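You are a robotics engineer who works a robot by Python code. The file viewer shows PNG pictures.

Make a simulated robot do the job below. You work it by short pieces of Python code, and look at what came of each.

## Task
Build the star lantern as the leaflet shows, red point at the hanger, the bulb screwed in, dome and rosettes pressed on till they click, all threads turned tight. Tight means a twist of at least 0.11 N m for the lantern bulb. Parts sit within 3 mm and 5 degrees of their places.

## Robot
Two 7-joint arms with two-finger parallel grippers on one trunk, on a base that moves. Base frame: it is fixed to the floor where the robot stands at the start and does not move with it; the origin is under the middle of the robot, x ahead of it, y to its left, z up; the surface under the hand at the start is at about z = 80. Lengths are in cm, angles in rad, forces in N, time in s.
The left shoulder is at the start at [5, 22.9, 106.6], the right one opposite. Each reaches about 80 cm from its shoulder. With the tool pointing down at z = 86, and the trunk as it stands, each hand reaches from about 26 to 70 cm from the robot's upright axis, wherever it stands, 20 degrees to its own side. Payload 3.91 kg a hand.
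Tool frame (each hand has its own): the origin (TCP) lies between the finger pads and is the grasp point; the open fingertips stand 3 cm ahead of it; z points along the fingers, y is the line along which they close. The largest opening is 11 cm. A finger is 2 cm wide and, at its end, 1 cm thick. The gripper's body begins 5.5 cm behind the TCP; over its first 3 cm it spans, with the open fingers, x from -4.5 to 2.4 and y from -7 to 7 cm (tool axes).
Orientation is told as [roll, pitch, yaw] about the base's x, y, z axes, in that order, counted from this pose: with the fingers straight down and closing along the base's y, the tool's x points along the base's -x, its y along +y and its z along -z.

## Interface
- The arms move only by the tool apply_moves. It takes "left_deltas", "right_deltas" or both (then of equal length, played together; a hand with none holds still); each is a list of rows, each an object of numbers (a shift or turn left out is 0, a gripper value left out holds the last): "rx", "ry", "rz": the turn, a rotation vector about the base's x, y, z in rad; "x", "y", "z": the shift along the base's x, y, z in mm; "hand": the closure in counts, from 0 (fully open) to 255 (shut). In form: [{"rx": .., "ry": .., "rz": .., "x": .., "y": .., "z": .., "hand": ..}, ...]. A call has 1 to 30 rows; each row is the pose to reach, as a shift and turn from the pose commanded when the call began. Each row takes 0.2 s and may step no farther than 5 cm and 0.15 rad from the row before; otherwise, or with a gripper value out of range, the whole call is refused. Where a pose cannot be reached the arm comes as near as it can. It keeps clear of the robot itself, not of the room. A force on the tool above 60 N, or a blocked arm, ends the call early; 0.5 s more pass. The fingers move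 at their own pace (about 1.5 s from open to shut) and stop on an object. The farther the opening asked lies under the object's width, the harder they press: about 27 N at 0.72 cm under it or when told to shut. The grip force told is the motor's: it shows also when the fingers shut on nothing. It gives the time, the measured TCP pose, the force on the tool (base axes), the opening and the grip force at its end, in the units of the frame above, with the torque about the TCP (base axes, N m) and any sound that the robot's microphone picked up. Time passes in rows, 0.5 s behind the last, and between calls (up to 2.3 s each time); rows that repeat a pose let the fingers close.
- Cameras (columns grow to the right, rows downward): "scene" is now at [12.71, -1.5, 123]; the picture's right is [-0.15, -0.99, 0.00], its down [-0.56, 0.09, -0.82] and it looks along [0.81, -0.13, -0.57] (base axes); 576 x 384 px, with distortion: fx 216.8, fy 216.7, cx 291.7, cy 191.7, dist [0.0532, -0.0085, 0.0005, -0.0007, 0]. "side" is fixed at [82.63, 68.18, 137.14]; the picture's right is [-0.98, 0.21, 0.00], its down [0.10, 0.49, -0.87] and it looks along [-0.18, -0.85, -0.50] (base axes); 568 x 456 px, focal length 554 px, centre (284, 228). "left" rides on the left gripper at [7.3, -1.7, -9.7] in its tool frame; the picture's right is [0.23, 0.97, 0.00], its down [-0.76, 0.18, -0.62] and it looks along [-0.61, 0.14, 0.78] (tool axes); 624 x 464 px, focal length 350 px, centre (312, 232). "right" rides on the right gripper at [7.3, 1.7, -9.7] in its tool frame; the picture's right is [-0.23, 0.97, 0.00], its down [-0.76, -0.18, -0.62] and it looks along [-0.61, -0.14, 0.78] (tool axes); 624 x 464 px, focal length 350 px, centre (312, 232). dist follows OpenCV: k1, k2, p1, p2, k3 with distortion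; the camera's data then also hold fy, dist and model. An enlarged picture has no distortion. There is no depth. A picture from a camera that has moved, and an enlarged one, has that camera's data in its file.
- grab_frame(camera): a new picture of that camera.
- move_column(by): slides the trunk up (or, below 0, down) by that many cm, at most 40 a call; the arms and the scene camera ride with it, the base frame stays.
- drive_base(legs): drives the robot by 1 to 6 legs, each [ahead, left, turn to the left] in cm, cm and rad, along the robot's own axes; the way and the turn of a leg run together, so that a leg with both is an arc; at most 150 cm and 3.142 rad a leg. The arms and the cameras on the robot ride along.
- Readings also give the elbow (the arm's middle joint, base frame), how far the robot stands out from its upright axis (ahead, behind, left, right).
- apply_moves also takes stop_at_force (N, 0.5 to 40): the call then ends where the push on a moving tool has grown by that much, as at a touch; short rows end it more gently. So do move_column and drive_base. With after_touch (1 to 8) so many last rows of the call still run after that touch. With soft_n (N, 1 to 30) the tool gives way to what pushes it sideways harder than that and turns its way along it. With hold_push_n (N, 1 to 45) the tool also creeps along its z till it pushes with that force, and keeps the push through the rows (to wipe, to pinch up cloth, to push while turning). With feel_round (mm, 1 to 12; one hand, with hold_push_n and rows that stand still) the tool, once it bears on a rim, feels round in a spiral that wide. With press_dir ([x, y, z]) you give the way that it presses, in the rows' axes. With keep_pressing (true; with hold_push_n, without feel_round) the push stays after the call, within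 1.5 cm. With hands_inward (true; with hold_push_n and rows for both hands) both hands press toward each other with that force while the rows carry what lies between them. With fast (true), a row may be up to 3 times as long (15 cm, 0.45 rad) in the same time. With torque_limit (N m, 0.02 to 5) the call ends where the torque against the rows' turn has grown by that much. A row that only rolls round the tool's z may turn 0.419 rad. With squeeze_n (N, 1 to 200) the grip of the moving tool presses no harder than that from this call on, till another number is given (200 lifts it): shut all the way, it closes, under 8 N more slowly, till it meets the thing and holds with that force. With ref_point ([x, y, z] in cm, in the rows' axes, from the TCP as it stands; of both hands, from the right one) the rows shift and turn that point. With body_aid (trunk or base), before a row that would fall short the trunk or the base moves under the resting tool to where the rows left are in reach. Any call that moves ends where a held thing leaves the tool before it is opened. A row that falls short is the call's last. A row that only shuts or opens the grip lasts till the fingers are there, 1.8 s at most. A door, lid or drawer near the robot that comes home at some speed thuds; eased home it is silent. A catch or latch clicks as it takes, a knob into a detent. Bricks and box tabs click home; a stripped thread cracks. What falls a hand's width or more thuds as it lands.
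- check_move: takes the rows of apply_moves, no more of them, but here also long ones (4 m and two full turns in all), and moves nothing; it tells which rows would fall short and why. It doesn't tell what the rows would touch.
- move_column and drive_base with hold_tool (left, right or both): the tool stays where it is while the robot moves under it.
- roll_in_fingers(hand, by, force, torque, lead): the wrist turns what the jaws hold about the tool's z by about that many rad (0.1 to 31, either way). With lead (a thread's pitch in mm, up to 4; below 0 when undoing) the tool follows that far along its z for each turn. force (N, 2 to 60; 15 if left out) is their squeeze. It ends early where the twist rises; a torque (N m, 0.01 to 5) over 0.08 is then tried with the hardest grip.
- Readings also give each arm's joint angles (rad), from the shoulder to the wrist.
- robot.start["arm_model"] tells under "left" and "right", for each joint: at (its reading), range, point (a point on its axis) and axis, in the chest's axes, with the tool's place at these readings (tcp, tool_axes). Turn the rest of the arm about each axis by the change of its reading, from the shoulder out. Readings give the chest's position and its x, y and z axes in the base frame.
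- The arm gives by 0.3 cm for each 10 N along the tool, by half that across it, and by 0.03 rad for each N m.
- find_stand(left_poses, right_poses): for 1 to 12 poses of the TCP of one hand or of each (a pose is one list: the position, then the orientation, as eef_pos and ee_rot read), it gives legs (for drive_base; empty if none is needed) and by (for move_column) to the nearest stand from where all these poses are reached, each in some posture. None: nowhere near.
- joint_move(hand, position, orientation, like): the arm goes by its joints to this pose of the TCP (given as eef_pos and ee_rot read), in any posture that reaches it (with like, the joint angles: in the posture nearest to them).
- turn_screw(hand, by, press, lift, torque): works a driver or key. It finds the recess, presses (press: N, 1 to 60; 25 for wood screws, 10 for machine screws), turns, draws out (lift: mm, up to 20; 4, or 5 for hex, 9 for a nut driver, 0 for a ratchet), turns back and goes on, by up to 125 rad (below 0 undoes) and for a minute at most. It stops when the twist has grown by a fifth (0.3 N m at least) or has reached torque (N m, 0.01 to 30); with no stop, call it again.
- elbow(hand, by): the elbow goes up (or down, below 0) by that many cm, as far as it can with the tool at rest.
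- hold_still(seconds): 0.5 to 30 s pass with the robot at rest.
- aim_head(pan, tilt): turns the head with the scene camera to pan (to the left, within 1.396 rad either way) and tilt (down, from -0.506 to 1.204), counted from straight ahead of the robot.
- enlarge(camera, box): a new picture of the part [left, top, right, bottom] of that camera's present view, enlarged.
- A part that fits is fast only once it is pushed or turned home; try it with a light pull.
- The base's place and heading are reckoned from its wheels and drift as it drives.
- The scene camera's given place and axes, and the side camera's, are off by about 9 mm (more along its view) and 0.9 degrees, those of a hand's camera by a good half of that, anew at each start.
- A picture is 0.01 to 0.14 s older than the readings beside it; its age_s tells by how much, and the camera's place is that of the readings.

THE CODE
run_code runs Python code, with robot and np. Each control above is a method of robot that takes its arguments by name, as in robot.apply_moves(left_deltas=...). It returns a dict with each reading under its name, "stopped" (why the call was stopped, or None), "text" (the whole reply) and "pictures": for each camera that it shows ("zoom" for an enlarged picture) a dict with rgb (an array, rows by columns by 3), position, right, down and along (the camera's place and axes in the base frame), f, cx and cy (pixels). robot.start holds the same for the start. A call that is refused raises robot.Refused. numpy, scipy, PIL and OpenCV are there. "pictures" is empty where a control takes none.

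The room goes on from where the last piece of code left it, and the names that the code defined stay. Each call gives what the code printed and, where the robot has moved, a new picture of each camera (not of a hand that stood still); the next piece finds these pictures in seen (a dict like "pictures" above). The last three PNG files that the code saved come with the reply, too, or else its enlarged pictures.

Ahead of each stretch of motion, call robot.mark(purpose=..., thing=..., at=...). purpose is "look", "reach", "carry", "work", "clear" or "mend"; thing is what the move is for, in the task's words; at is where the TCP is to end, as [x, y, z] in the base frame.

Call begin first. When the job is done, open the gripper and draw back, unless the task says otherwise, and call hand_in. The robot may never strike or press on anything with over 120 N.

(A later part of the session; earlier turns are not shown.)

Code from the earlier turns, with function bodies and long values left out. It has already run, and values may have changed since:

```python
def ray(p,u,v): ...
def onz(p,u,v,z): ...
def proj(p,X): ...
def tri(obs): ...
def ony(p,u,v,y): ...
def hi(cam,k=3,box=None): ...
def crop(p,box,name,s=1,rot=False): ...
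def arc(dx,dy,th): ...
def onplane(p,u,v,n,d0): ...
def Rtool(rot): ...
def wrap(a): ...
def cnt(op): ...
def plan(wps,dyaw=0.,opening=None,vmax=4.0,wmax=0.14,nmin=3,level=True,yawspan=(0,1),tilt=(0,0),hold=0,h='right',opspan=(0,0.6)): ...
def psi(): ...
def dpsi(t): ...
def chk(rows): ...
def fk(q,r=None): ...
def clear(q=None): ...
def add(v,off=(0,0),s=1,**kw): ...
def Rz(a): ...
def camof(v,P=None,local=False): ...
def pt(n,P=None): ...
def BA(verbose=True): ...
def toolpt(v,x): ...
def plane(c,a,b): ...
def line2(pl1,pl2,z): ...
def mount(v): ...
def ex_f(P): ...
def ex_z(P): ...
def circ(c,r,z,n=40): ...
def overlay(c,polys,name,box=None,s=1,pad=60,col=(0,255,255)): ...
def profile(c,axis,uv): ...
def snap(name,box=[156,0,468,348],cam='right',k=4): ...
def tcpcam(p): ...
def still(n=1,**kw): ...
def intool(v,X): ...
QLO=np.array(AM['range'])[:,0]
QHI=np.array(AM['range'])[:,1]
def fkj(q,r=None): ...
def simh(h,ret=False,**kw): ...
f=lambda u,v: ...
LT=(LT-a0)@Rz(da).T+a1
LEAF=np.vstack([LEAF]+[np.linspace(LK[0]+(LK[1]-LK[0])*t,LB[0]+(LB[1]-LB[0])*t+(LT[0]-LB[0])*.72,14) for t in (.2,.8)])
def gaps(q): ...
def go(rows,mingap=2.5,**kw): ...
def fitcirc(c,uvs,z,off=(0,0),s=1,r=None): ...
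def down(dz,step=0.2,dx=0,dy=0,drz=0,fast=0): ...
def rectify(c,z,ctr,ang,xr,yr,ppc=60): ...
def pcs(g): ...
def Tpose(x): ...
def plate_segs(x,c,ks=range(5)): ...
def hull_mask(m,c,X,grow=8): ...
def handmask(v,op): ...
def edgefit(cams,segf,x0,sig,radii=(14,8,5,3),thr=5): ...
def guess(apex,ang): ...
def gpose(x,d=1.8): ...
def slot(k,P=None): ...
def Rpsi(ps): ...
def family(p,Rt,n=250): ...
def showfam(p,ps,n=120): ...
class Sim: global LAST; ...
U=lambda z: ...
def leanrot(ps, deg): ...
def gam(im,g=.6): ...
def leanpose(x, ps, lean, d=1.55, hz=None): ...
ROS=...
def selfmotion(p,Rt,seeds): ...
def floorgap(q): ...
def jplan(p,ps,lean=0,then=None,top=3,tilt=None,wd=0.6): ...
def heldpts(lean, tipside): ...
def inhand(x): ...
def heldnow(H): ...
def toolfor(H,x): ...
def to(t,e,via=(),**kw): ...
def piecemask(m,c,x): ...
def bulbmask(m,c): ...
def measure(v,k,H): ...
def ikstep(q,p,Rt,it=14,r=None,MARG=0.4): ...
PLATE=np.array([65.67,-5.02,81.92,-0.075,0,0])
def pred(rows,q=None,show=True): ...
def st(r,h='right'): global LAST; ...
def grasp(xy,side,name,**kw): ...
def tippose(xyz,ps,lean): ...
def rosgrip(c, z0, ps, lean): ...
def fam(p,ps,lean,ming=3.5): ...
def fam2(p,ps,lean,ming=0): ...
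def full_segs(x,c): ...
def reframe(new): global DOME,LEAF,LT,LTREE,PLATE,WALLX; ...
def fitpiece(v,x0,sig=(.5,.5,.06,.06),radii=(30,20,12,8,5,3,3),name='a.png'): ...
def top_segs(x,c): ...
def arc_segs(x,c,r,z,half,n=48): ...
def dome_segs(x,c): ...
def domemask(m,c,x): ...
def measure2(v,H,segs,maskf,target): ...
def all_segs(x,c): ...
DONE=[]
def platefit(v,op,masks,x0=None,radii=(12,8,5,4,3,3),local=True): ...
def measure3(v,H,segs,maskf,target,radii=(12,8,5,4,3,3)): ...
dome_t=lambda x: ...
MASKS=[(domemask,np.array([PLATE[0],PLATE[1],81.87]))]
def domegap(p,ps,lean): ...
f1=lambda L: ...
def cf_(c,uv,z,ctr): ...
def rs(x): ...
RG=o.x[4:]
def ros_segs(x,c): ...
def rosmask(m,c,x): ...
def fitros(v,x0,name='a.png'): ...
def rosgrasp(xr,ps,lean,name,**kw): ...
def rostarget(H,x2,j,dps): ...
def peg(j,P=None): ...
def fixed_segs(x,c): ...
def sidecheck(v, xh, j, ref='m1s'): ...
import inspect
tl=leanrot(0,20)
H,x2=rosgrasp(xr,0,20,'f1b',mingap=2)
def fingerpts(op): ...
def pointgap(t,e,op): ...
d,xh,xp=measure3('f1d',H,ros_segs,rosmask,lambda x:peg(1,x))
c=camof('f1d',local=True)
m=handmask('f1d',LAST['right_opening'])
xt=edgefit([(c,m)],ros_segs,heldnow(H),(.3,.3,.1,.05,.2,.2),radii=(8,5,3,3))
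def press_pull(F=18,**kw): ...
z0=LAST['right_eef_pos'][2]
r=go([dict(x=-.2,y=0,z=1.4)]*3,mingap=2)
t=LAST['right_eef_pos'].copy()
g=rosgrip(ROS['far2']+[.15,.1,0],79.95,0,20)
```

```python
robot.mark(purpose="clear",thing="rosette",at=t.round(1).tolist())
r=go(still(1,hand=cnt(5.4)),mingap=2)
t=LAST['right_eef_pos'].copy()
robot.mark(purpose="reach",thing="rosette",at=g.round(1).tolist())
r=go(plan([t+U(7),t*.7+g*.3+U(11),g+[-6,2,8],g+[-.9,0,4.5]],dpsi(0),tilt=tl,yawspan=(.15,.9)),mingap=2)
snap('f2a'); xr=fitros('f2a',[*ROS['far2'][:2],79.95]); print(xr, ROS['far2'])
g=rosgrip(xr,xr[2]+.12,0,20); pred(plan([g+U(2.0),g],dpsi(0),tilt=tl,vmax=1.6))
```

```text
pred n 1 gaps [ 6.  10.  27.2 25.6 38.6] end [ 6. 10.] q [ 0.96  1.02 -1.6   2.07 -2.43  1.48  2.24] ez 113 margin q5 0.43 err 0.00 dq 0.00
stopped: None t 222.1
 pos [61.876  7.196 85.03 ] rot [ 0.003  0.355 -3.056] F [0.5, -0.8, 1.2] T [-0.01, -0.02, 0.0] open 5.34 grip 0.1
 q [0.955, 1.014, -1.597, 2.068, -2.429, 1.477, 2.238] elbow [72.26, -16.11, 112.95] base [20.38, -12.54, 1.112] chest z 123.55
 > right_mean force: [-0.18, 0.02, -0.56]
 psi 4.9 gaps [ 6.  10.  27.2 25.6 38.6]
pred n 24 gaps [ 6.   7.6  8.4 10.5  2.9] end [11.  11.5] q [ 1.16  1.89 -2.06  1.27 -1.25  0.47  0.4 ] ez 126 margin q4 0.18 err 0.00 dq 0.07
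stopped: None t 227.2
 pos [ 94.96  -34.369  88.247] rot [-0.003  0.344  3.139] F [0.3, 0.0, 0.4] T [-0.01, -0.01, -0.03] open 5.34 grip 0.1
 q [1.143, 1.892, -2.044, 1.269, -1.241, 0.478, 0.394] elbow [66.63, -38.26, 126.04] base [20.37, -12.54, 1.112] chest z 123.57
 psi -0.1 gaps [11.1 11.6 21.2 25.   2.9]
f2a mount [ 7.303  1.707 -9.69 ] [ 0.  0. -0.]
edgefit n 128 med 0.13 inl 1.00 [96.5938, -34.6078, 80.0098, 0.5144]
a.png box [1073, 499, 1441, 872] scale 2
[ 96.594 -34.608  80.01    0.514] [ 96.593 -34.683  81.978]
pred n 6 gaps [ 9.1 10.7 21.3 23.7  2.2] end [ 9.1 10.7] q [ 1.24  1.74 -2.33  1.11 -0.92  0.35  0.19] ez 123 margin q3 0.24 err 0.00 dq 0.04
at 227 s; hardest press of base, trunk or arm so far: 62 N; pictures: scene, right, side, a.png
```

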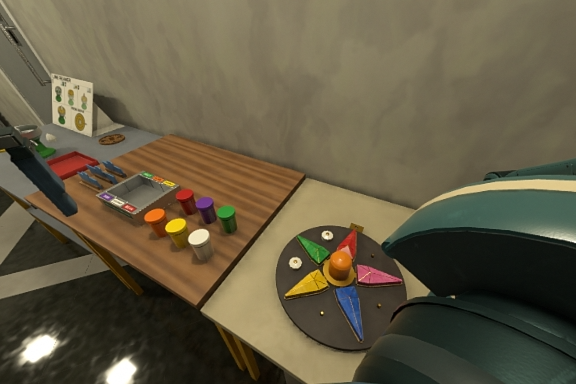

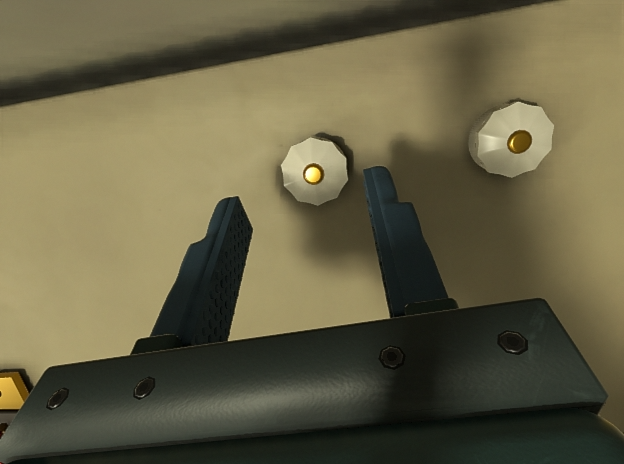

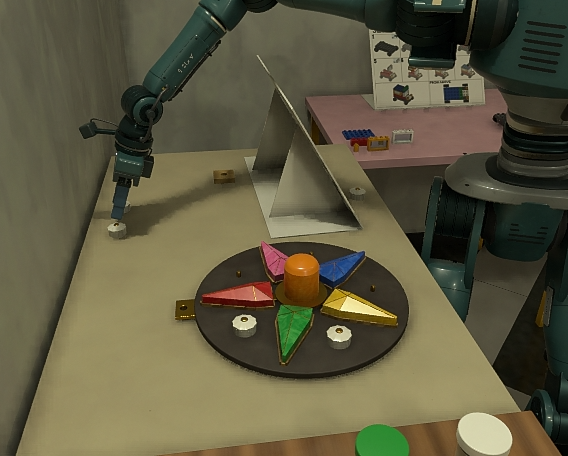

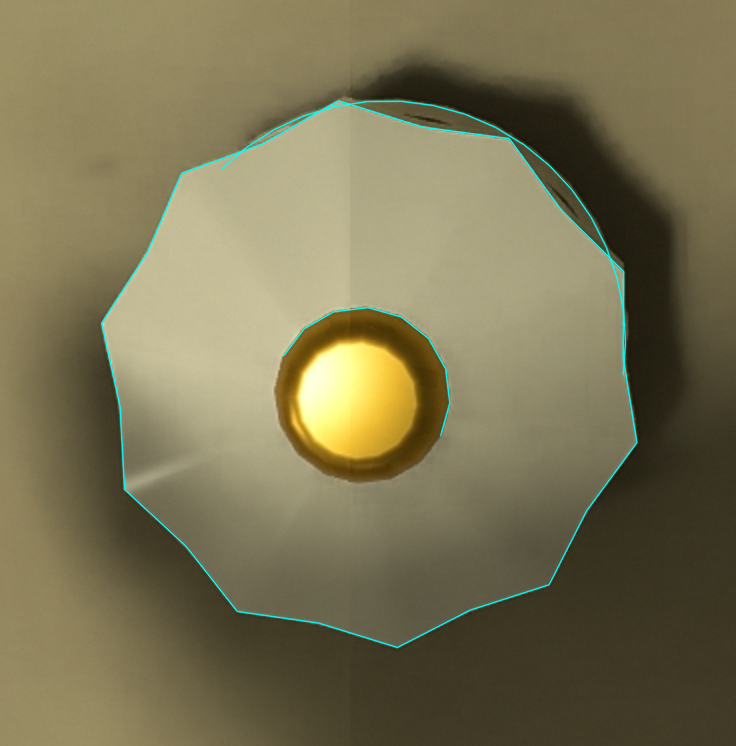

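```python
H,x2=rosgrasp(xr,0,20,'f2b',mingap=2)
g=LAST['right_eef_pos'].copy()
for pp in (35,45,55,65,75):
    t,e=rostarget(H,x2,4,dpsi(pp)); print(pp,t,e,'domegap',domegap(t,pp,20),'pts',pointgap(t,e,5.4).min())
    pred(to(t+U(1.8),e,via=[g+[-1,0,4],t*.7+g*.3+U(8),t+U(6)]))
```

```text
pred n 6 gaps [ 9.1 10.7 21.3 23.7  2.2] end [ 9.1 10.7] q [ 1.24  1.74 -2.33  1.11 -0.92  0.35  0.19] ez 123 margin q3 0.24 err 0.00 dq 0.04
stopped: None t 228.7
 pos [ 95.672 -34.71   83.258] rot [-0.003  0.347  3.14 ] F [-1.1, -0.2, -0.4] T [0.04, 0.01, -0.01] open 5.34 grip 0.0
 q [1.299, 1.738, -2.374, 1.103, -0.927, 0.361, 0.188] elbow [69.03, -35.29, 123.28] base [20.37, -12.54, 1.112] chest z 123.57
 psi -0.1 gaps [ 8.9 10.5 22.7 23.7  2.2]
pred n 1 gaps [ 8.9 10.5 22.7 23.7  2.2] end [ 8.9 10.5] q [ 1.3   1.74 -2.37  1.1  -0.93  0.36  0.19] ez 123 margin q3 0.19 err 0.00 dq 0.00
stopped: None t 229.5
 pos [ 95.677 -34.724  83.276] rot [-0.002  0.348  3.14 ] F [-0.3, 0.1, -0.2] T [-0.02, 0.02, 0.02] open 3.53 grip 26.5
 q [1.299, 1.738, -2.374, 1.103, -0.929, 0.361, 0.188] elbow [69.03, -35.29, 123.28] base [20.38, -12.54, 1.112] chest z 123.57
 > right_mean force: [-0.03, -0.08, 0.16]
 psi -0.1 gaps [ 8.9 10.5 22.7 23.7  2.2]
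f2b mount [ 7.303  1.707 -9.69 ] [0. 0. 0.]
edgefit n 121 med 0.08 inl 1.00 [96.5769, -34.7233, 79.8892, 0.5124]
c.png box [988, 605, 1434, 1058] scale 2
in hand [-0.308  0.005  3.49 ]
35 [ 74.36  -12.962  84.706] [-0.002  0.348 -2.531] domegap 2.1548651250758075 pts 1.238173174733273
pred n 16 gaps [ 9.1  3.2  6.3 11.   2.2] end [11.6  3.2] q [ 0.92  1.84 -1.84  2.15 -2.52  0.61  1.38] ez 127 margin q3 0.19 err 0.00 dq 0.09
45 [ 74.461 -13.082  84.706] [-0.002  0.348 -2.356] domegap 2.764401179343231 pts 1.0551787258571466
pred n 16 gaps [ 9.1  3.3  6.  11.5  2.2] end [11.9  3.3] q [ 0.93  1.86 -1.85  2.13 -2.46  0.52  1.14] ez 127 margin q3 0.19 err 0.00 dq 0.08
55 [ 74.581 -13.182  84.706] [-0.002  0.348 -2.182] domegap 3.0679819224656373 pts 0.688393819750857
pred n 16 gaps [ 9.1  3.7  6.1 11.1  2.2] end [12.2  3.7] q [ 0.92  1.88 -1.84  2.1  -2.33  0.43  0.85] ez 128 margin q3 0.19 err 0.00 dq 0.07
65 [ 74.717 -13.26   84.706] [-0.002  0.348 -2.007] domegap 3.576532063667606 pts 0.5015687125425643
pred n 16 gaps [ 9.1  4.4  6.3 10.8  2.2] end [12.4  4.4] q [ 0.88  1.88 -1.81  2.06 -2.14  0.36  0.5 ] ez 128 margin q3 0.19 err 0.00 dq 0.07
75 [ 74.865 -13.313  84.706] [-0.002  0.348 -1.833] domegap 4.3952521543935505 pts 0.5074485937707891
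pred n 16 gaps [ 9.1  5.2  6.8 11.   2.2] end [12.4  5.2] q [ 0.87  1.88 -1.8   2.02 -1.85  0.33  0.06] ez 128 margin q3 0.19 err 0.00 dq 0.07
at 230 s; hardest press of base, trunk or arm so far: 62 N; pictures: scene, right, side, c.png
```

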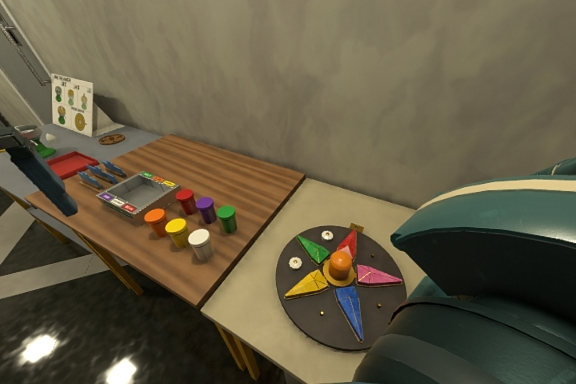

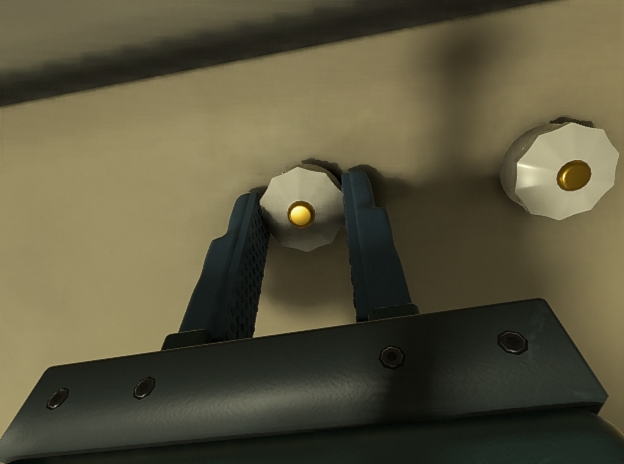

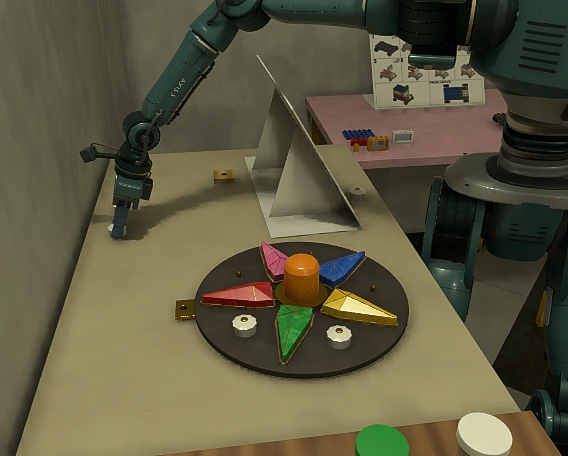

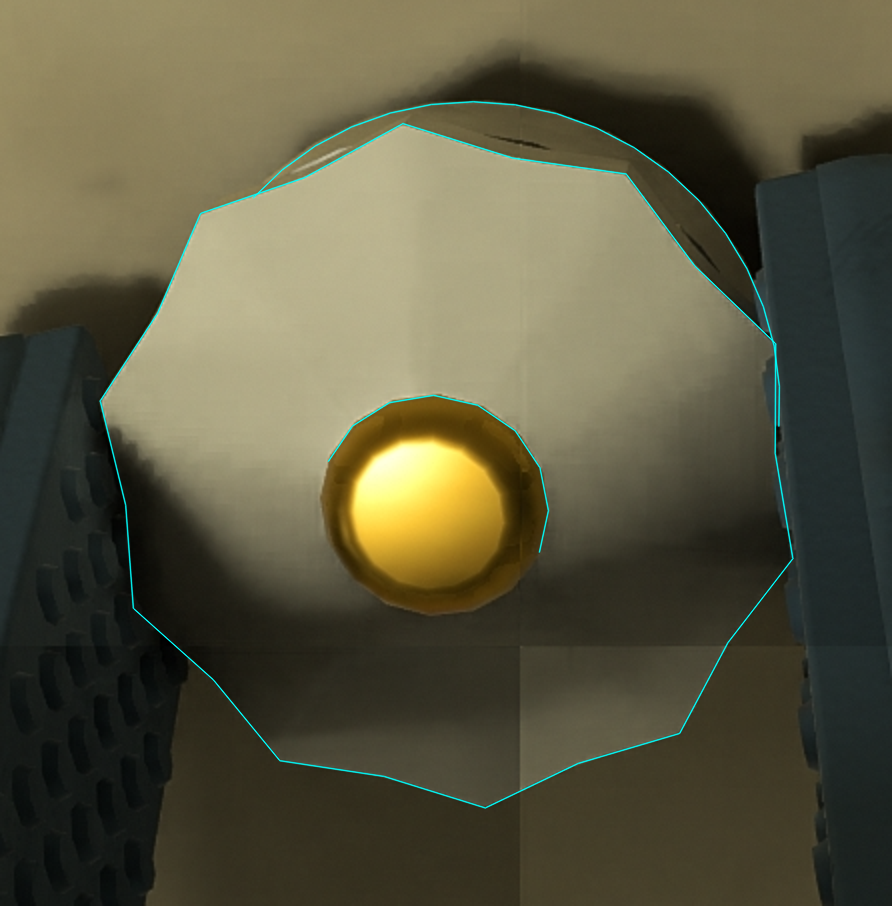

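```python
t,e=rostarget(H,x2,4,dpsi(55))
robot.mark(purpose="carry",thing="rosette",at=t.round(1).tolist())
r=go(to(t+U(1.8),e,via=[g+[-1,0,4],t*.7+g*.3+U(7),t+U(5)]),mingap=2)
d,xh,xp=measure3('f2c',H,ros_segs,rosmask,lambda x:peg(4,x)); print(xp,PLATE)
pred(down(-d[2]+0.15,0.15,dx=d[0],dy=d[1],fast=0.5))
```

```text
pred n 16 gaps [ 9.1  3.7  6.  11.4  2.2] end [12.1  3.7] q [ 0.93  1.88 -1.86  2.1  -2.33  0.44  0.84] ez 128 margin q3 0.19 err 0.00 dq 0.08
stopped: None t 233.0
 pos [ 74.71  -13.397  86.507] rot [-0.004  0.35  -2.185] F [0.1, -0.2, -0.6] T [0.01, 0.0, -0.03] open 3.53 grip 26.7
 q [0.942, 1.888, -1.869, 2.098, -2.335, 0.428, 0.846] elbow [67.02, -37.2, 127.48] base [20.38, -12.54, 1.112] chest z 123.39
 psi 54.8 gaps [12.   3.5  6.5 12.4 24.1]
f2c mount [ 7.303  1.707 -9.69 ] [-0.  0.  0.]
edgefit n 122 med 0.02 inl 1.00 [75.2263, -12.6526, 83.122, 1.4719, -0.0002, -0.003]
edgefit n 595 med 0.64 inl 0.85 [65.8397, -4.5524, 81.9611, -0.0803]
edgefit n 277 med 0.02 inl 1.00 [65.7858, -4.557, 81.8648, -0.0791]
slip in hand [-0.001 -0.003 -0.001] tilt [-0.    -0.003] 
HAND CAM: seat - part [-0.168  0.168 -1.857] (by points [-0.124  0.16  -1.761] )
a.png box [0, 0, 2496, 1400] scale 0.5
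edgefit n 514 med 0.48 inl 0.99 [65.7223, -4.5957, 81.9198, -0.0769]
b.png box [837, 946, 1060, 1133] scale 3
[65.786 -4.557 81.865 -0.079] [65.81  -4.53  81.92  -0.077  0.     0.   ]
pred n 12 gaps [11.   3.2  6.6 12.5 24.2] end [11.   3.2] q [ 0.98  1.83 -1.95  2.06 -2.44  0.41  0.95] ez 126 margin q4 0.42 err 0.00 dq 0.01
at 233 s; hardest press of base, trunk or arm so far: 62 N; pictures: scene, right, side, a.png, b.png
```

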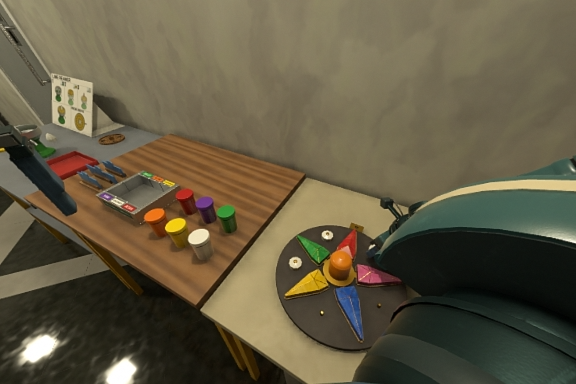

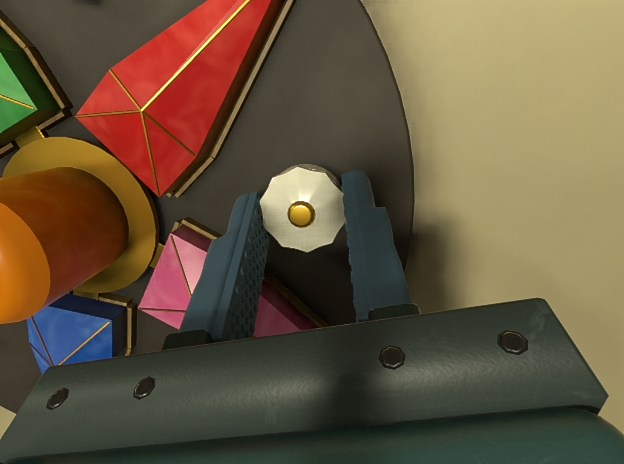

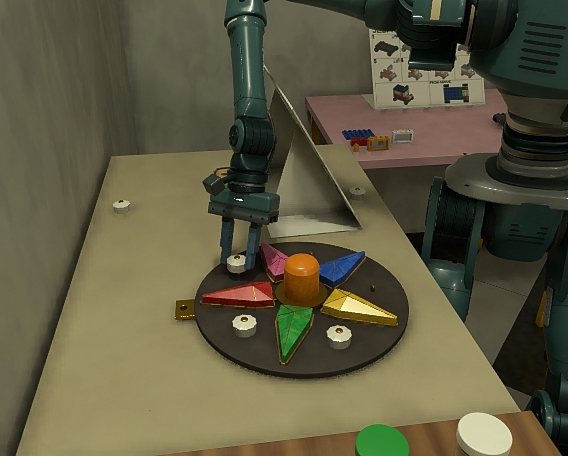

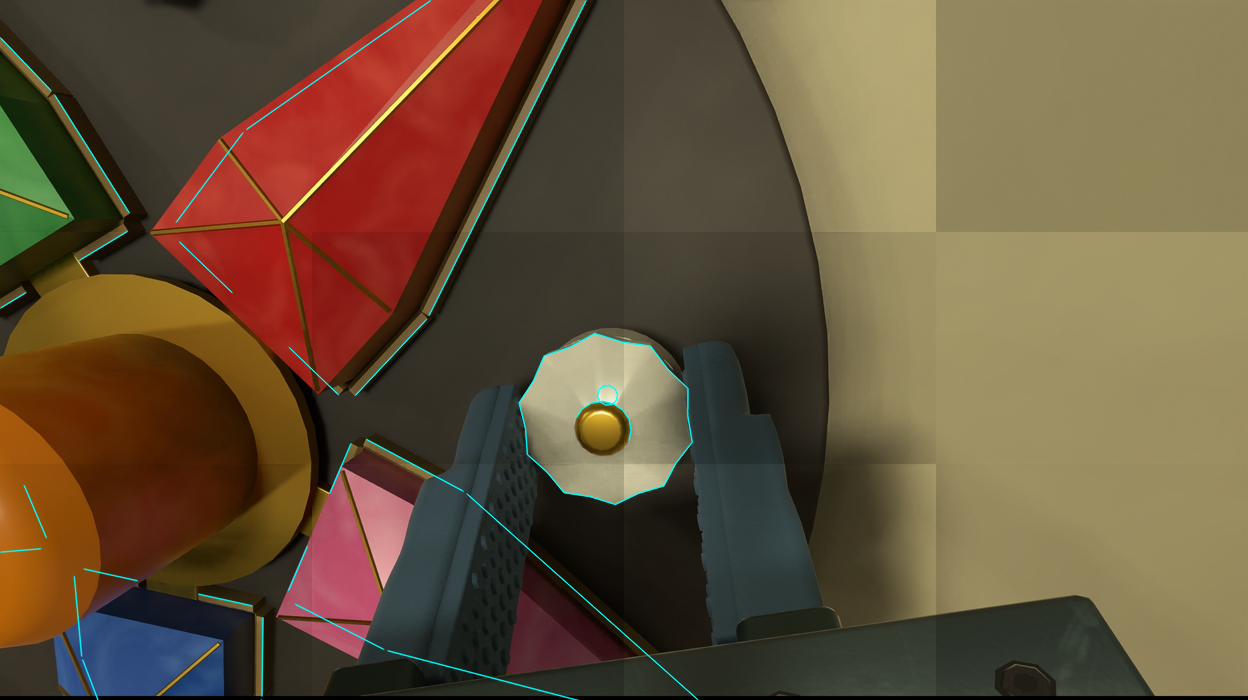

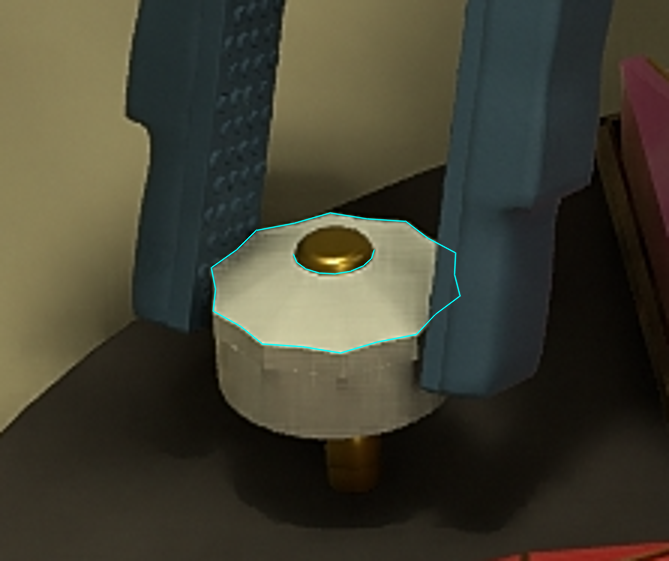

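```python
d=np.array([-.145,.165,-1.82]); p0=LAST['right_eef_pos'].copy(); seat=p0+d
r=go(down(-d[2]+0.15,0.15,dx=d[0],dy=d[1],fast=0.3),stop_at_force=3.5,mingap=2)
ov=LAST['right_eef_pos']-seat; print('over seat',ov)
d,xh,xp=measure3('f2d',H,ros_segs,rosmask,lambda x:peg(4,x))
```

```text
pred n 13 gaps [11.   3.2  6.5 12.5 24.2] end [11.   3.2] q [ 0.98  1.83 -1.95  2.06 -2.44  0.41  0.95] ez 126 margin q4 0.42 err 0.00 dq 0.01
stopped: stopped in row 13 (right hand): the force on the tool changed by as much as was asked; the commanded pose now lies on the row's line, as far along as the tool got t 236.2
 pos [ 74.532 -13.106  84.748] rot [-0.001  0.352 -2.185] F [0.8, -0.5, -0.1] T [-0.01, -0.01, -0.01] open 3.53 grip 27.1
 q [0.976, 1.84, -1.936, 2.066, -2.428, 0.417, 0.937] elbow [67.98, -36.51, 126.3] base [20.37, -12.54, 1.112] chest z 123.39
 psi 54.8 gaps [11.2  3.2  7.1 13.  24.3]
over seat [-0.033  0.126  0.06 ]
f2d mount [ 7.303  1.707 -9.69 ] [-0. -0.  0.]
edgefit n 122 med 0.01 inl 1.00 [75.0599, -12.3653, 81.3645, 1.4703, -0.0033, -0.0029]
edgefit n 526 med 0.50 inl 0.86 [65.8314, -4.468, 81.8259, -0.0814]
edgefit n 271 med 0.01 inl 1.00 [65.7648, -4.4832, 81.735, -0.0791]
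slip in hand [-0.001 -0.004 -0.001] tilt [-0.003 -0.003] 
HAND CAM: seat - part [-0.022 -0.046 -0.23 ] (by points [ 0.025 -0.053 -0.139] )
a.png box [0, 0, 2496, 1400] scale 0.5
edgefit n 509 med 0.48 inl 1.00 [65.7213, -4.595, 81.9198, -0.077]
b.png box [843, 980, 1065, 1167] scale 3
at 236 s; hardest press of base, trunk or arm so far: 62 N; pictures: scene, right, side, a.png, b.png
```

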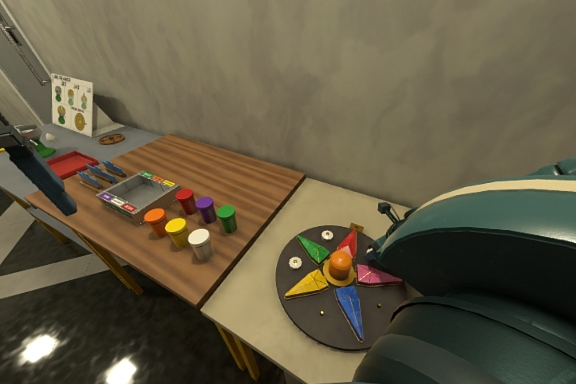

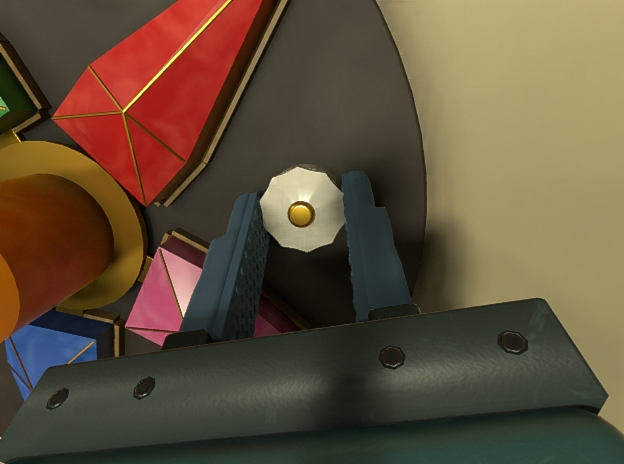

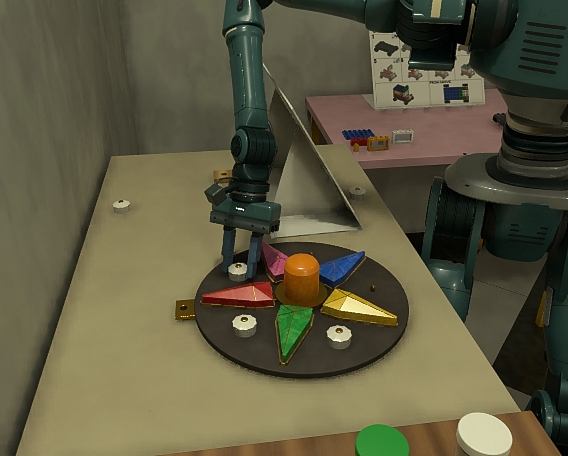

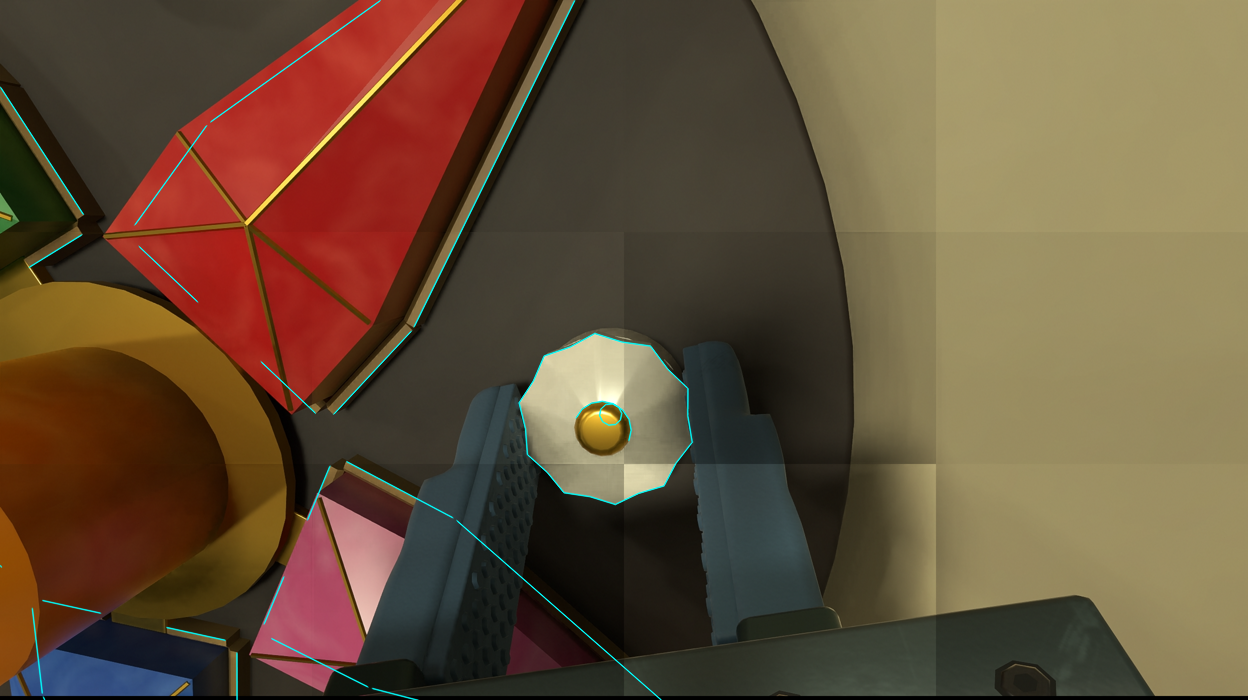

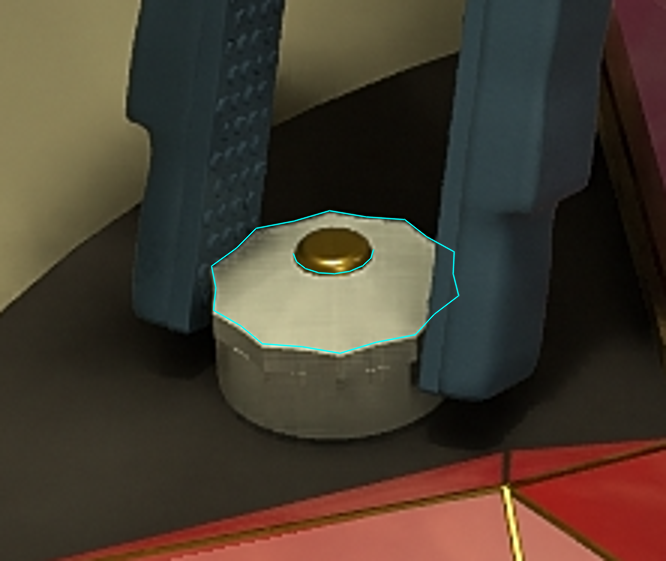

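```python
ok=press_pull(mingap=2)
```

```text
pred n 8 gaps [10.7  3.2  7.1 13.1 24.3] end [10.7  3.3] q [ 0.99  1.81 -1.97  2.04 -2.47  0.41  0.98] ez 126 margin q5 0.39 err 0.00 dq 0.00
stopped: stopped in row 8 (right hand): the force on the tool changed by as much as was asked; the commanded pose now lies on the row's line, as far along as the tool got t 238.6
 pos [ 74.466 -13.069  84.713] rot [-0.     0.35  -2.186] F [-1.8, -3.0, 3.8] T [-0.04, -0.07, -0.01] open 3.53 grip 27.0
 q [0.976, 1.836, -1.939, 2.063, -2.433, 0.417, 0.942] elbow [67.95, -36.35, 126.25] base [20.37, -12.54, 1.112] chest z 123.38
 > heard: snap
 psi 54.8 gaps [11.1  3.2  7.1 13.1 24.4]
pred n 4 gaps [11.2  3.2  7.  12.9 24.4] end [11.3  3.2] q [ 0.97  1.84 -1.93  2.07 -2.42  0.42  0.93] ez 127 margin q5 0.43 err 0.00 dq 0.00
stopped: None t 239.4
 pos [ 74.491 -13.048  84.715] rot [-0.     0.35  -2.185] F [0.7, -2.2, -3.5] T [-0.05, -0.05, 0.04] open 3.53 grip 27.3
 q [0.976, 1.836, -1.937, 2.065, -2.433, 0.419, 0.941] elbow [67.95, -36.35, 126.25] base [20.38, -12.54, 1.112] chest z 123.39
 > right_mean force: [0.64, -1.44, -3.15]
 psi 54.8 gaps [11.1  3.3  7.2 13.1 24.3]
at 239 s; hardest press of base, trunk or arm so far: 62 N; pictures: scene, side
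```

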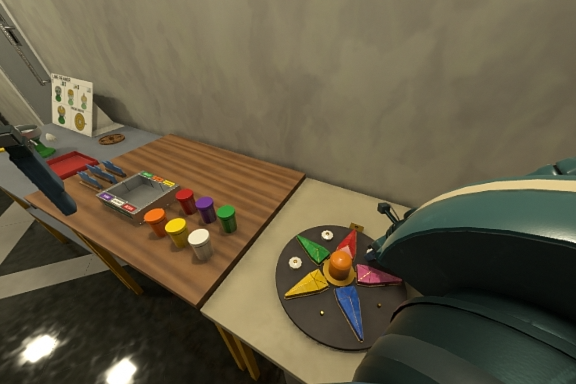

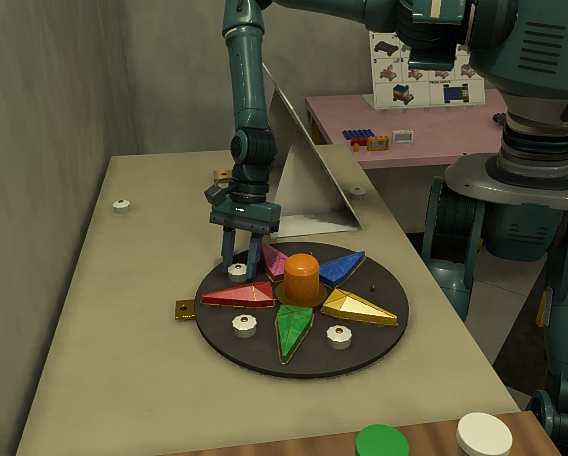

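```python
DONE.append(4); MASKS.append((rosmask,peg(4)))
print(QLO,QHI); print(LT, LEAF.shape, LEAF.min(0), LEAF.max(0))
for pa,ln in [(-20,20),(-30,20),(-20,25),(-10,25),(-35,18),(0,30),(20,25),(40,20)]:
    print('--',pa,ln)
    with Sim() as S:
        t=LAST['right_eef_pos'].copy(); g=rosgrip(ROS['far3'],80.07,pa,ln); tl_=leanrot(0,ln)
        S.go(plan([t+U(5),t*.7+g*.3+U(8),g+[-6,2,7],g+[-.9,0,4.5]],dpsi(pa),tilt=tl_,yawspan=(.15,.9)),'reach')
        S.go(plan([g+U(2.0),g],dpsi(pa),tilt=tl_,vmax=1.6),'down')
```

```text
[-1.152 -0.401 -2.566  0.035 -2.862 -2.007 -3.002] [2.967 2.566 2.566 2.513 2.862 2.007 3.002]
[[ 62.188 -26.03  107.9  ]
 [ 61.074 -66.446 107.9  ]] (588, 3) [ 46.464 -66.446  80.2  ] [ 66.684 -25.772 107.9  ]
-- -20 20
reach pred n 18 gaps [10.5  3.3  5.9 10.5  3.4] end [10.5 10.6] q [ 1.25  1.93 -2.24  1.09 -1.08  0.5   0.46] ez 125 margin q3 0.33 err 0.00 dq 0.08
down pred n 6 gaps [ 7.9  9.3 21.2 24.7  1.2] end [8.2 9.9] q [ 1.45  1.77 -2.57  0.93 -0.68  0.41  0.23] ez 122 margin q3 0.00 err 3.67 dq 0.10
-- -30 20
reach pred n 18 gaps [10.6  3.3  5.8 10.5  3.7] end [10.6 11. ] q [ 1.21  1.91 -2.21  1.1  -1.17  0.53  0.75] ez 125 margin q4 0.34 err 0.00 dq 0.08
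down pred n 6 gaps [ 8.4 10.1 21.7 24.   2.4] end [ 8.5 10.7] q [ 1.24  1.69 -2.57  0.92 -0.59  0.39  0.43] ez 123 margin q3 0.00 err 1.24 dq 0.11
-- -20 25
reach pred n 18 gaps [11.1  3.3  5.5 10.4  4.6] end [11.1 10.3] q [ 1.19  1.96 -2.22  1.19 -1.27  0.37  0.68] ez 126 margin q4 0.33 err 0.00 dq 0.08
down pred n 6 gaps [ 8.4  9.  19.6 23.4  3.4] end [8.4 9.1] q [ 1.44  1.82 -2.57  1.03 -1.02  0.29  0.51] ez 123 margin q3 0.00 err 0.92 dq 0.06
-- -10 25
reach pred n 18 gaps [10.6  3.3  5.6 10.4  4.5] end [10.6  9.4] q [ 1.29  2.   -2.27  1.17 -1.1   0.37  0.29] ez 125 margin q3 0.30 err 0.00 dq 0.08
down pred n 6 gaps [ 6.7  6.7 19.2 23.4  3.3] end [6.7 6.7] q [ 1.66  1.95 -2.57  1.   -1.11  0.37  0.23] ez 121 margin q3 0.00 err 1.00 dq 0.05
-- -35 18
reach pred n 18 gaps [10.2  3.3  6.  10.6  3.5] end [10.2 11.3] q [ 1.22  1.88 -2.22  1.05 -1.13  0.59  0.79] ez 125 margin q4 0.34 err 0.00 dq 0.08
down pred n 6 gaps [ 8.2 10.4 22.7 24.1  2.4] end [ 8.2 11. ] q [ 1.14  1.64 -2.55  0.87 -0.43  0.45  0.43] ez 122 margin q3 0.00 err 0.77 dq 0.17
-- 0 30
reach pred n 18 gaps [11.2  3.3  5.3 10.2  5.5] end [12.  12.3] q [ 0.24  1.79 -1.93  1.19 -1.87 -0.37  1.47] ez 128 margin q4 0.33 err 0.00 dq 0.13
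down pred n 6 gaps [ 8.9 10.5 17.6 21.7  4.7] end [ 8.9 10.5] q [ 0.23  1.63 -1.98  1.03 -1.81 -0.4   1.49] ez 123 margin q3 0.59 err 0.00 dq 0.02
-- 20 25
reach pred n 18 gaps [ 6.2  3.3  5.6 10.3  3.2] end [6.2 5.6] q [ 1.67  2.11 -2.32  0.97 -0.88  0.64 -0.69] ez 121 margin q3 0.25 err 0.00 dq 0.17
down pred n 6 gaps [ 0.4  1.  19.8 23.1  2.4] end [0.4 1. ] q [ 2.06  2.13 -2.45  0.77 -1.1   0.71 -0.72] ez 115 margin q3 0.09 err 0.00 dq 0.05
-- 40 20
reach pred n 18 gaps [ 4.1  3.3  6.  10.5  1.8] end [4.1 5.2] q [ 1.87  2.02 -2.42  0.68 -0.83  0.94 -1.15] ez 118 margin q3 0.15 err 0.00 dq 0.18
down pred n 6 gaps [-1.2  0.5 22.7 23.3  1. ] end [-1.2  0.5] q [ 2.52  2.05 -2.43  0.31 -1.37  1.09 -1.26] ez 112 margin q3 0.05 err 0.00 dq 0.09
at 239 s; hardest press of base, trunk or arm so far: 62 N; pictures: none, as the robot has not moved
```

```python
import io,contextlib
def setbase(x,y,h):
    LAST['chest position']=np.array([x-.06,y-.05,LAST['chest position'][2]]); LAST['chest axes']=Rz(h).T
def leftgap(q):
    Rm=np.array(LAST['chest axes']).T; o=np.array(LAST['chest position'])*[1,1,0]
    Lp=np.array([[41+x,7+y,z] for x in (-10,0,4) for y in (-7,0,7) for z in ((120,129,140) if x>-5 else (131,))]+[[33.8,33.4,129]])@Rm.T+o
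    P=fkj(q)[3]; A=np.vstack([np.linspace(P[1],P[3],10),np.linspace(P[3],P[5],10),np.linspace(P[5],fkj(q)[0],6)])
    return np.linalg.norm(A[:,None]-Lp[None],axis=2).min()-6
def quiet(f,*a,**k):
    with contextlib.redirect_stdout(io.StringIO()): return f(*a,**k)
with Sim() as S:
    pa=-20;t=LAST['right_eef_pos'].copy(); g=rosgrip(ROS['far3'],80.07,pa,20)
    S.go(plan([t+U(5),t*.7+g*.3+U(8),g+[-6,2,7],g+[-.9,0,4.5]],dpsi(pa),tilt=tl,yawspan=(.15,.9)),'reach')
    qh=np.array(LAST['right_joint angles']); S.elbow(3)
    S.go(plan([g+U(2.0),g],dpsi(pa),tilt=tl,vmax=1.6),'down'); qg=np.array(LAST['right_joint angles'])
    print(fkj(qg)[3].round(1))
    S.go(plan([g+[-1,0,4],[86,-28,93],[74,-4,95]],dpsi(0),tilt=tl),'carry'); qc=np.array(LAST['right_joint angles'])
fam(g,-20,20,2); fam(g,-35,20,2)
```

```text
reach pred n 18 gaps [10.5  3.3  5.9 10.5  3.4] end [10.5 10.6] q [ 1.25  1.93 -2.24  1.09 -1.08  0.5   0.46] ez 125 margin q3 0.33 err 0.00 dq 0.08
elbow -> [ 0.2   1.78 -1.76  1.09  0.12  0.34 -0.26] [ 70.1 -32.9 127.8]
down pred n 6 gaps [ 8.7 11.5 21.2 24.3  2.6] end [ 8.7 11.5] q [ 0.21  1.62 -1.81  0.92  0.2   0.36 -0.29] ez 123 margin q3 0.75 err 0.00 dq 0.03
[[ 37.3 -15.4 123.4]
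 [ 43.1 -18.2 123.4]
 [ 51.4 -22.4 123.9]
 [ 70.8 -32.2 123. ]
 [ 77.6 -35.9 116.9]
 [ 89.1 -42.3 101.3]
 [ 90.9 -42.9  96.2]]
carry pred n 19 gaps [ 8.9 10.5 10.  11.9  2.7] end [19.  18.2] q [-0.66  2.53 -0.36  2.24  0.92 -0.44 -0.52] ez 142 margin q2 0.00 err 0.61 dq 0.11
pose [ 95.2 -44.5  83.5] -20 20
   [ 1.16  1.68 -2.57  0.92 -0.24  0.36 -0.02] [ 70. -34. 123.] [ 8.6 10.7 22.7 24.3  2.6]
   [ 1.92  2.01 -2.53  0.92 -1.48  0.66  0.49] [ 64. -41. 118.] [ 3.4  4.3 22.7 24.3  2.6]
   [ 1.06  1.67 -2.51  0.92 -0.16  0.36 -0.07] [ 70. -34. 123.] [ 8.6 10.9 22.7 24.3  2.6]
   [ 1.99  2.05 -2.49  0.92 -1.58  0.71  0.49] [ 63. -41. 116.] [ 2.2  3.1 22.7 24.3  2.6]
   [ 0.96  1.66 -2.44  0.92 -0.09  0.36 -0.11] [ 70. -34. 123.] [ 8.7 11.  22.7 24.3  2.6]
   [ 0.42  1.63 -2.    0.92  0.14  0.36 -0.25] [ 71. -33. 123.] [ 8.7 11.4 22.7 24.3  2.6]
   [-0.13  1.62 -1.51  0.92  0.28  0.36 -0.34] [ 71. -32. 123.] [ 8.7 11.6 22.7 24.3  2.6]
   [-0.68  1.63 -1.03  0.92  0.43  0.38 -0.42] [ 71. -31. 123.] [ 8.6 11.8 22.7 24.3  2.6]
pose [ 95.2 -44.5  83.5] -35 20
   [ 1.94  1.98 -2.57  0.92 -1.58  0.71  0.86] [ 65. -40. 118.] [ 3.8  4.9 23.4 23.8  3.2]
   [ 1.11  1.66 -2.49  0.92 -0.57  0.39  0.54] [ 70. -34. 123.] [ 8.5 11.  23.4 23.8  3.2]
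   [ 0.56  1.63 -2.05  0.92 -0.33  0.37  0.4 ] [ 71. -33. 123.] [ 8.7 11.5 23.4 23.8  3.2]
   [ 0.01  1.62 -1.57  0.92 -0.19  0.36  0.32] [ 71. -32. 123.] [ 8.7 11.7 23.4 23.8  3.2]
   [-0.53  1.63 -1.09  0.92 -0.05  0.36  0.23] [ 71. -31. 123.] [ 8.7 11.9 23.4 23.8  3.2]
   [-1.07  1.66 -0.66  0.92  0.2   0.36  0.08] [ 72. -30. 123.] [ 8.6 12.2 23.4 23.8  3.2]
at 239 s; hardest press of base, trunk or arm so far: 62 N; pictures: none, as the robot has not moved
```

```python
for pa,ln in [(-40,20),(-50,20),(-60,20),(-40,24),(-50,24),(-30,27),(-70,15),(-90,10)]:
  for nm,via in (('hi',lambda t,g:[t+U(5),t*.7+g*.3+U(8),g+[-6,2,7]]),('lo',lambda t,g:[t+U(4),t*.7+g*.3+U(5),g+[-6,6,5]])):
    print('--',pa,ln,nm)
    with Sim() as S:
        t=LAST['right_eef_pos'].copy(); g=rosgrip(ROS['far3'],80.07,pa,ln); tl_=leanrot(0,ln)
        S.go(plan(via(t,g)+[g+[-.7,.5,4.0]],dpsi(pa),tilt=tl_,yawspan=(.12,.9)),'reach')
        S.go(plan([g+U(2.0),g],dpsi(pa),tilt=tl_,vmax=1.6),'down')
```

```text
-- -40 20 hi
reach pred n 19 gaps [10.1  3.3  5.7 10.7  3.8] end [10.1 11.2] q [ 1.21  1.86 -2.21  1.07 -1.25  0.58  1.  ] ez 125 margin q4 0.33 err 0.00 dq 0.07
down pred n 4 gaps [ 8.3 10.5 22.7 23.8  3.1] end [ 8.3 10.8] q [ 1.25  1.67 -2.57  0.91 -0.74  0.44  0.75] ez 122 margin q3 0.00 err 0.19 dq 0.09
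-- -40 20 lo
reach pred n 19 gaps [10.   3.3  5.7 11.5  3.8] end [10.  11.1] q [ 1.24  1.87 -2.22  1.07 -1.27  0.59  1.01] ez 125 margin q3 0.35 err 0.00 dq 0.07
down pred n 4 gaps [ 8.3 10.5 22.7 23.8  3.1] end [ 8.3 10.8] q [ 1.25  1.67 -2.57  0.91 -0.74  0.44  0.75] ez 122 margin q3 0.00 err 0.29 dq 0.10
-- -50 20 hi
reach pred n 20 gaps [ 9.8  3.3  5.7 10.8  2.9] end [ 9.8 11.3] q [ 1.23  1.83 -2.21  1.04 -1.3   0.66  1.21] ez 124 margin q4 0.33 err 0.00 dq 0.07
down pred n 4 gaps [ 8.  10.9 23.6 23.9  2.2] end [ 8. 11.] q [ 1.21  1.63 -2.56  0.87 -0.75  0.5   0.96] ez 122 margin q3 0.00 err 0.00 dq 0.12
-- -50 20 lo
reach pred n 20 gaps [ 9.7  3.3  5.7 11.5  2.9] end [ 9.7 11.2] q [ 1.26  1.84 -2.22  1.04 -1.32  0.67  1.21] ez 124 margin q3 0.34 err 0.00 dq 0.07
down pred n 4 gaps [ 8.  10.8 23.6 23.9  2.2] end [ 8. 11.] q [ 1.21  1.63 -2.56  0.87 -0.76  0.5   0.96] ez 122 margin q3 0.00 err 0.04 dq 0.13
-- -60 20 hi
reach pred n 22 gaps [ 9.4  3.3  5.7 10.9  2. ] end [ 9.4 11.4] q [ 1.25  1.8  -2.23  0.99 -1.3   0.73  1.37] ez 124 margin q4 0.32 err 0.00 dq 0.07
down pred n 4 gaps [ 7.6 11.  24.6 23.4  1.4] end [ 7.6 11. ] q [ 1.07  1.57 -2.48  0.81 -0.69  0.56  1.12] ez 121 margin q3 0.02 err 0.00 dq 0.14
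-- -60 20 lo
reach pred n 22 gaps [ 9.3  3.3  5.7 11.6  2. ] end [ 9.3 11.3] q [ 1.28  1.8  -2.24  0.99 -1.31  0.74  1.38] ez 124 margin q3 0.32 err 0.00 dq 0.07
down pred n 4 gaps [ 7.6 11.  24.6 23.4  1.4] end [ 7.6 11. ] q [ 1.09  1.57 -2.49  0.81 -0.69  0.56  1.12] ez 121 margin q3 0.00 err 0.00 dq 0.15
-- -40 24 hi
reach pred n 19 gaps [10.4  3.3  5.5 10.6  4.3] end [10.4 10.9] q [ 1.2   1.88 -2.19  1.15 -1.48  0.54  1.21] ez 125 margin q4 0.32 err 0.00 dq 0.07
down pred n 4 gaps [ 8.6 10.4 21.7 23.2  3.7] end [ 8.6 10.5] q [ 1.25  1.71 -2.5   0.99 -1.11  0.39  1.05] ez 123 margin q3 0.06 err 0.00 dq 0.07
-- -40 24 lo
reach pred n 19 gaps [10.2  3.3  5.4 11.4  4.3] end [10.2 10.7] q [ 1.25  1.89 -2.21  1.15 -1.5   0.56  1.21] ez 125 margin q3 0.36 err 0.00 dq 0.07
down pred n 4 gaps [ 8.5 10.2 21.7 23.2  3.7] end [ 8.5 10.3] q [ 1.3   1.72 -2.53  0.99 -1.15  0.4   1.07] ez 123 margin q3 0.04 err 0.00 dq 0.07
-- -50 24 hi
reach pred n 20 gaps [ 9.9  3.3  5.5 10.7  3.3] end [ 9.9 11. ] q [ 1.24  1.85 -2.2   1.12 -1.51  0.64  1.39] ez 125 margin q4 0.32 err 0.00 dq 0.07
down pred n 4 gaps [ 8.4 10.8 22.7 23.4  2.7] end [ 8.4 10.9] q [ 1.2   1.66 -2.47  0.95 -1.1   0.46  1.24] ez 122 margin q3 0.09 err 0.00 dq 0.09
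-- -50 24 lo
reach pred n 20 gaps [ 9.7  3.3  5.4 11.5  3.3] end [ 9.7 10.8] q [ 1.28  1.86 -2.22  1.12 -1.54  0.66  1.4 ] ez 124 margin q3 0.35 err 0.00 dq 0.07
down pred n 4 gaps [ 8.3 10.6 22.7 23.4  2.7] end [ 8.3 10.8] q [ 1.25  1.67 -2.51  0.95 -1.12  0.47  1.25] ez 122 margin q3 0.06 err 0.00 dq 0.09
-- -30 27 hi
reach pred n 18 gaps [10.9  3.3  5.3 10.4  5.1] end [10.9 10.4] q [ 1.19  1.92 -2.21  1.22 -1.59  0.42  1.16] ez 126 margin q4 0.32 err 0.00 dq 0.07
down pred n 4 gaps [ 8.9  9.9 20.  22.5  4.5] end [8.9 9.9] q [ 1.25  1.76 -2.49  1.07 -1.29  0.27  1.04] ez 123 margin q3 0.07 err 0.00 dq 0.06
-- -30 27 lo
reach pred n 17 gaps [10.7  3.3  5.3 11.3  5.1] end [10.7 10.1] q [ 1.23  1.94 -2.22  1.22 -1.61  0.44  1.16] ez 125 margin q3 0.35 err 0.00 dq 0.07
down pred n 4 gaps [ 8.8  9.6 20.  22.5  4.5] end [8.8 9.7] q [ 1.3   1.77 -2.51  1.07 -1.33  0.28  1.05] ez 123 margin q3 0.05 err 0.00 dq 0.06
-- -70 15 hi
reach pred n 23 gaps [ 8.7  3.3  6.  11.1  1.1] end [ 8.7 11.6] q [ 1.28  1.72 -2.33  0.84 -1.    0.81  1.31] ez 123 margin q3 0.23 err 0.00 dq 0.08
down pred n 4 gaps [ 6.   9.7 26.4 23.7  0.5] end [6.  9.7] q [ 0.77  1.47 -2.37  0.61 -0.24  0.73  1.01] ez 119 margin q3 0.00 err 0.00 dq 0.22
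-- -70 15 lo
reach pred n 23 gaps [ 8.7  3.3  6.  11.7  1.1] end [ 8.7 11.6] q [ 1.27  1.72 -2.33  0.84 -1.    0.81  1.31] ez 123 margin q3 0.24 err 0.00 dq 0.07
down pred n 4 gaps [ 6.   9.7 26.4 23.7  0.5] end [6.  9.7] q [ 0.77  1.47 -2.37  0.61 -0.24  0.73  1.01] ez 119 margin q3 0.00 err 0.00 dq 0.22
-- -90 10 hi
reach pred n 27 gaps [ 7.5  3.3  6.3 11.4  0.6] end [ 7.5 11.2] q [ 1.09  1.56 -2.52  0.59 -0.37  0.93  1.33] ez 121 margin q3 0.00 err 0.01 dq 0.22
down pred n 4 gaps [ 1.2  4.6 27.9 23.5 -0. ] end [1.2 4.6] q [ 0.32  1.27 -2.56  0.19  0.52  1.08  1.17] ez 113 margin q3 0.00 err 1.14 dq 0.19
-- -90 10 lo
reach pred n 27 gaps [ 7.5  3.3  6.3 11.8  0.6] end [ 7.5 11.2] q [ 1.06  1.56 -2.49  0.59 -0.38  0.93  1.34] ez 121 margin q3 0.00 err 0.00 dq 0.16
down pred n 4 gaps [ 1.2  4.6 27.9 23.5 -0. ] end [1.2 4.6] q [ 0.32  1.27 -2.56  0.19  0.52  1.08  1.17] ez 113 margin q3 0.00 err 1.12 dq 0.19
at 239 s; hardest press of base, trunk or arm so far: 62 N; pictures: none, as the robot has not moved
```

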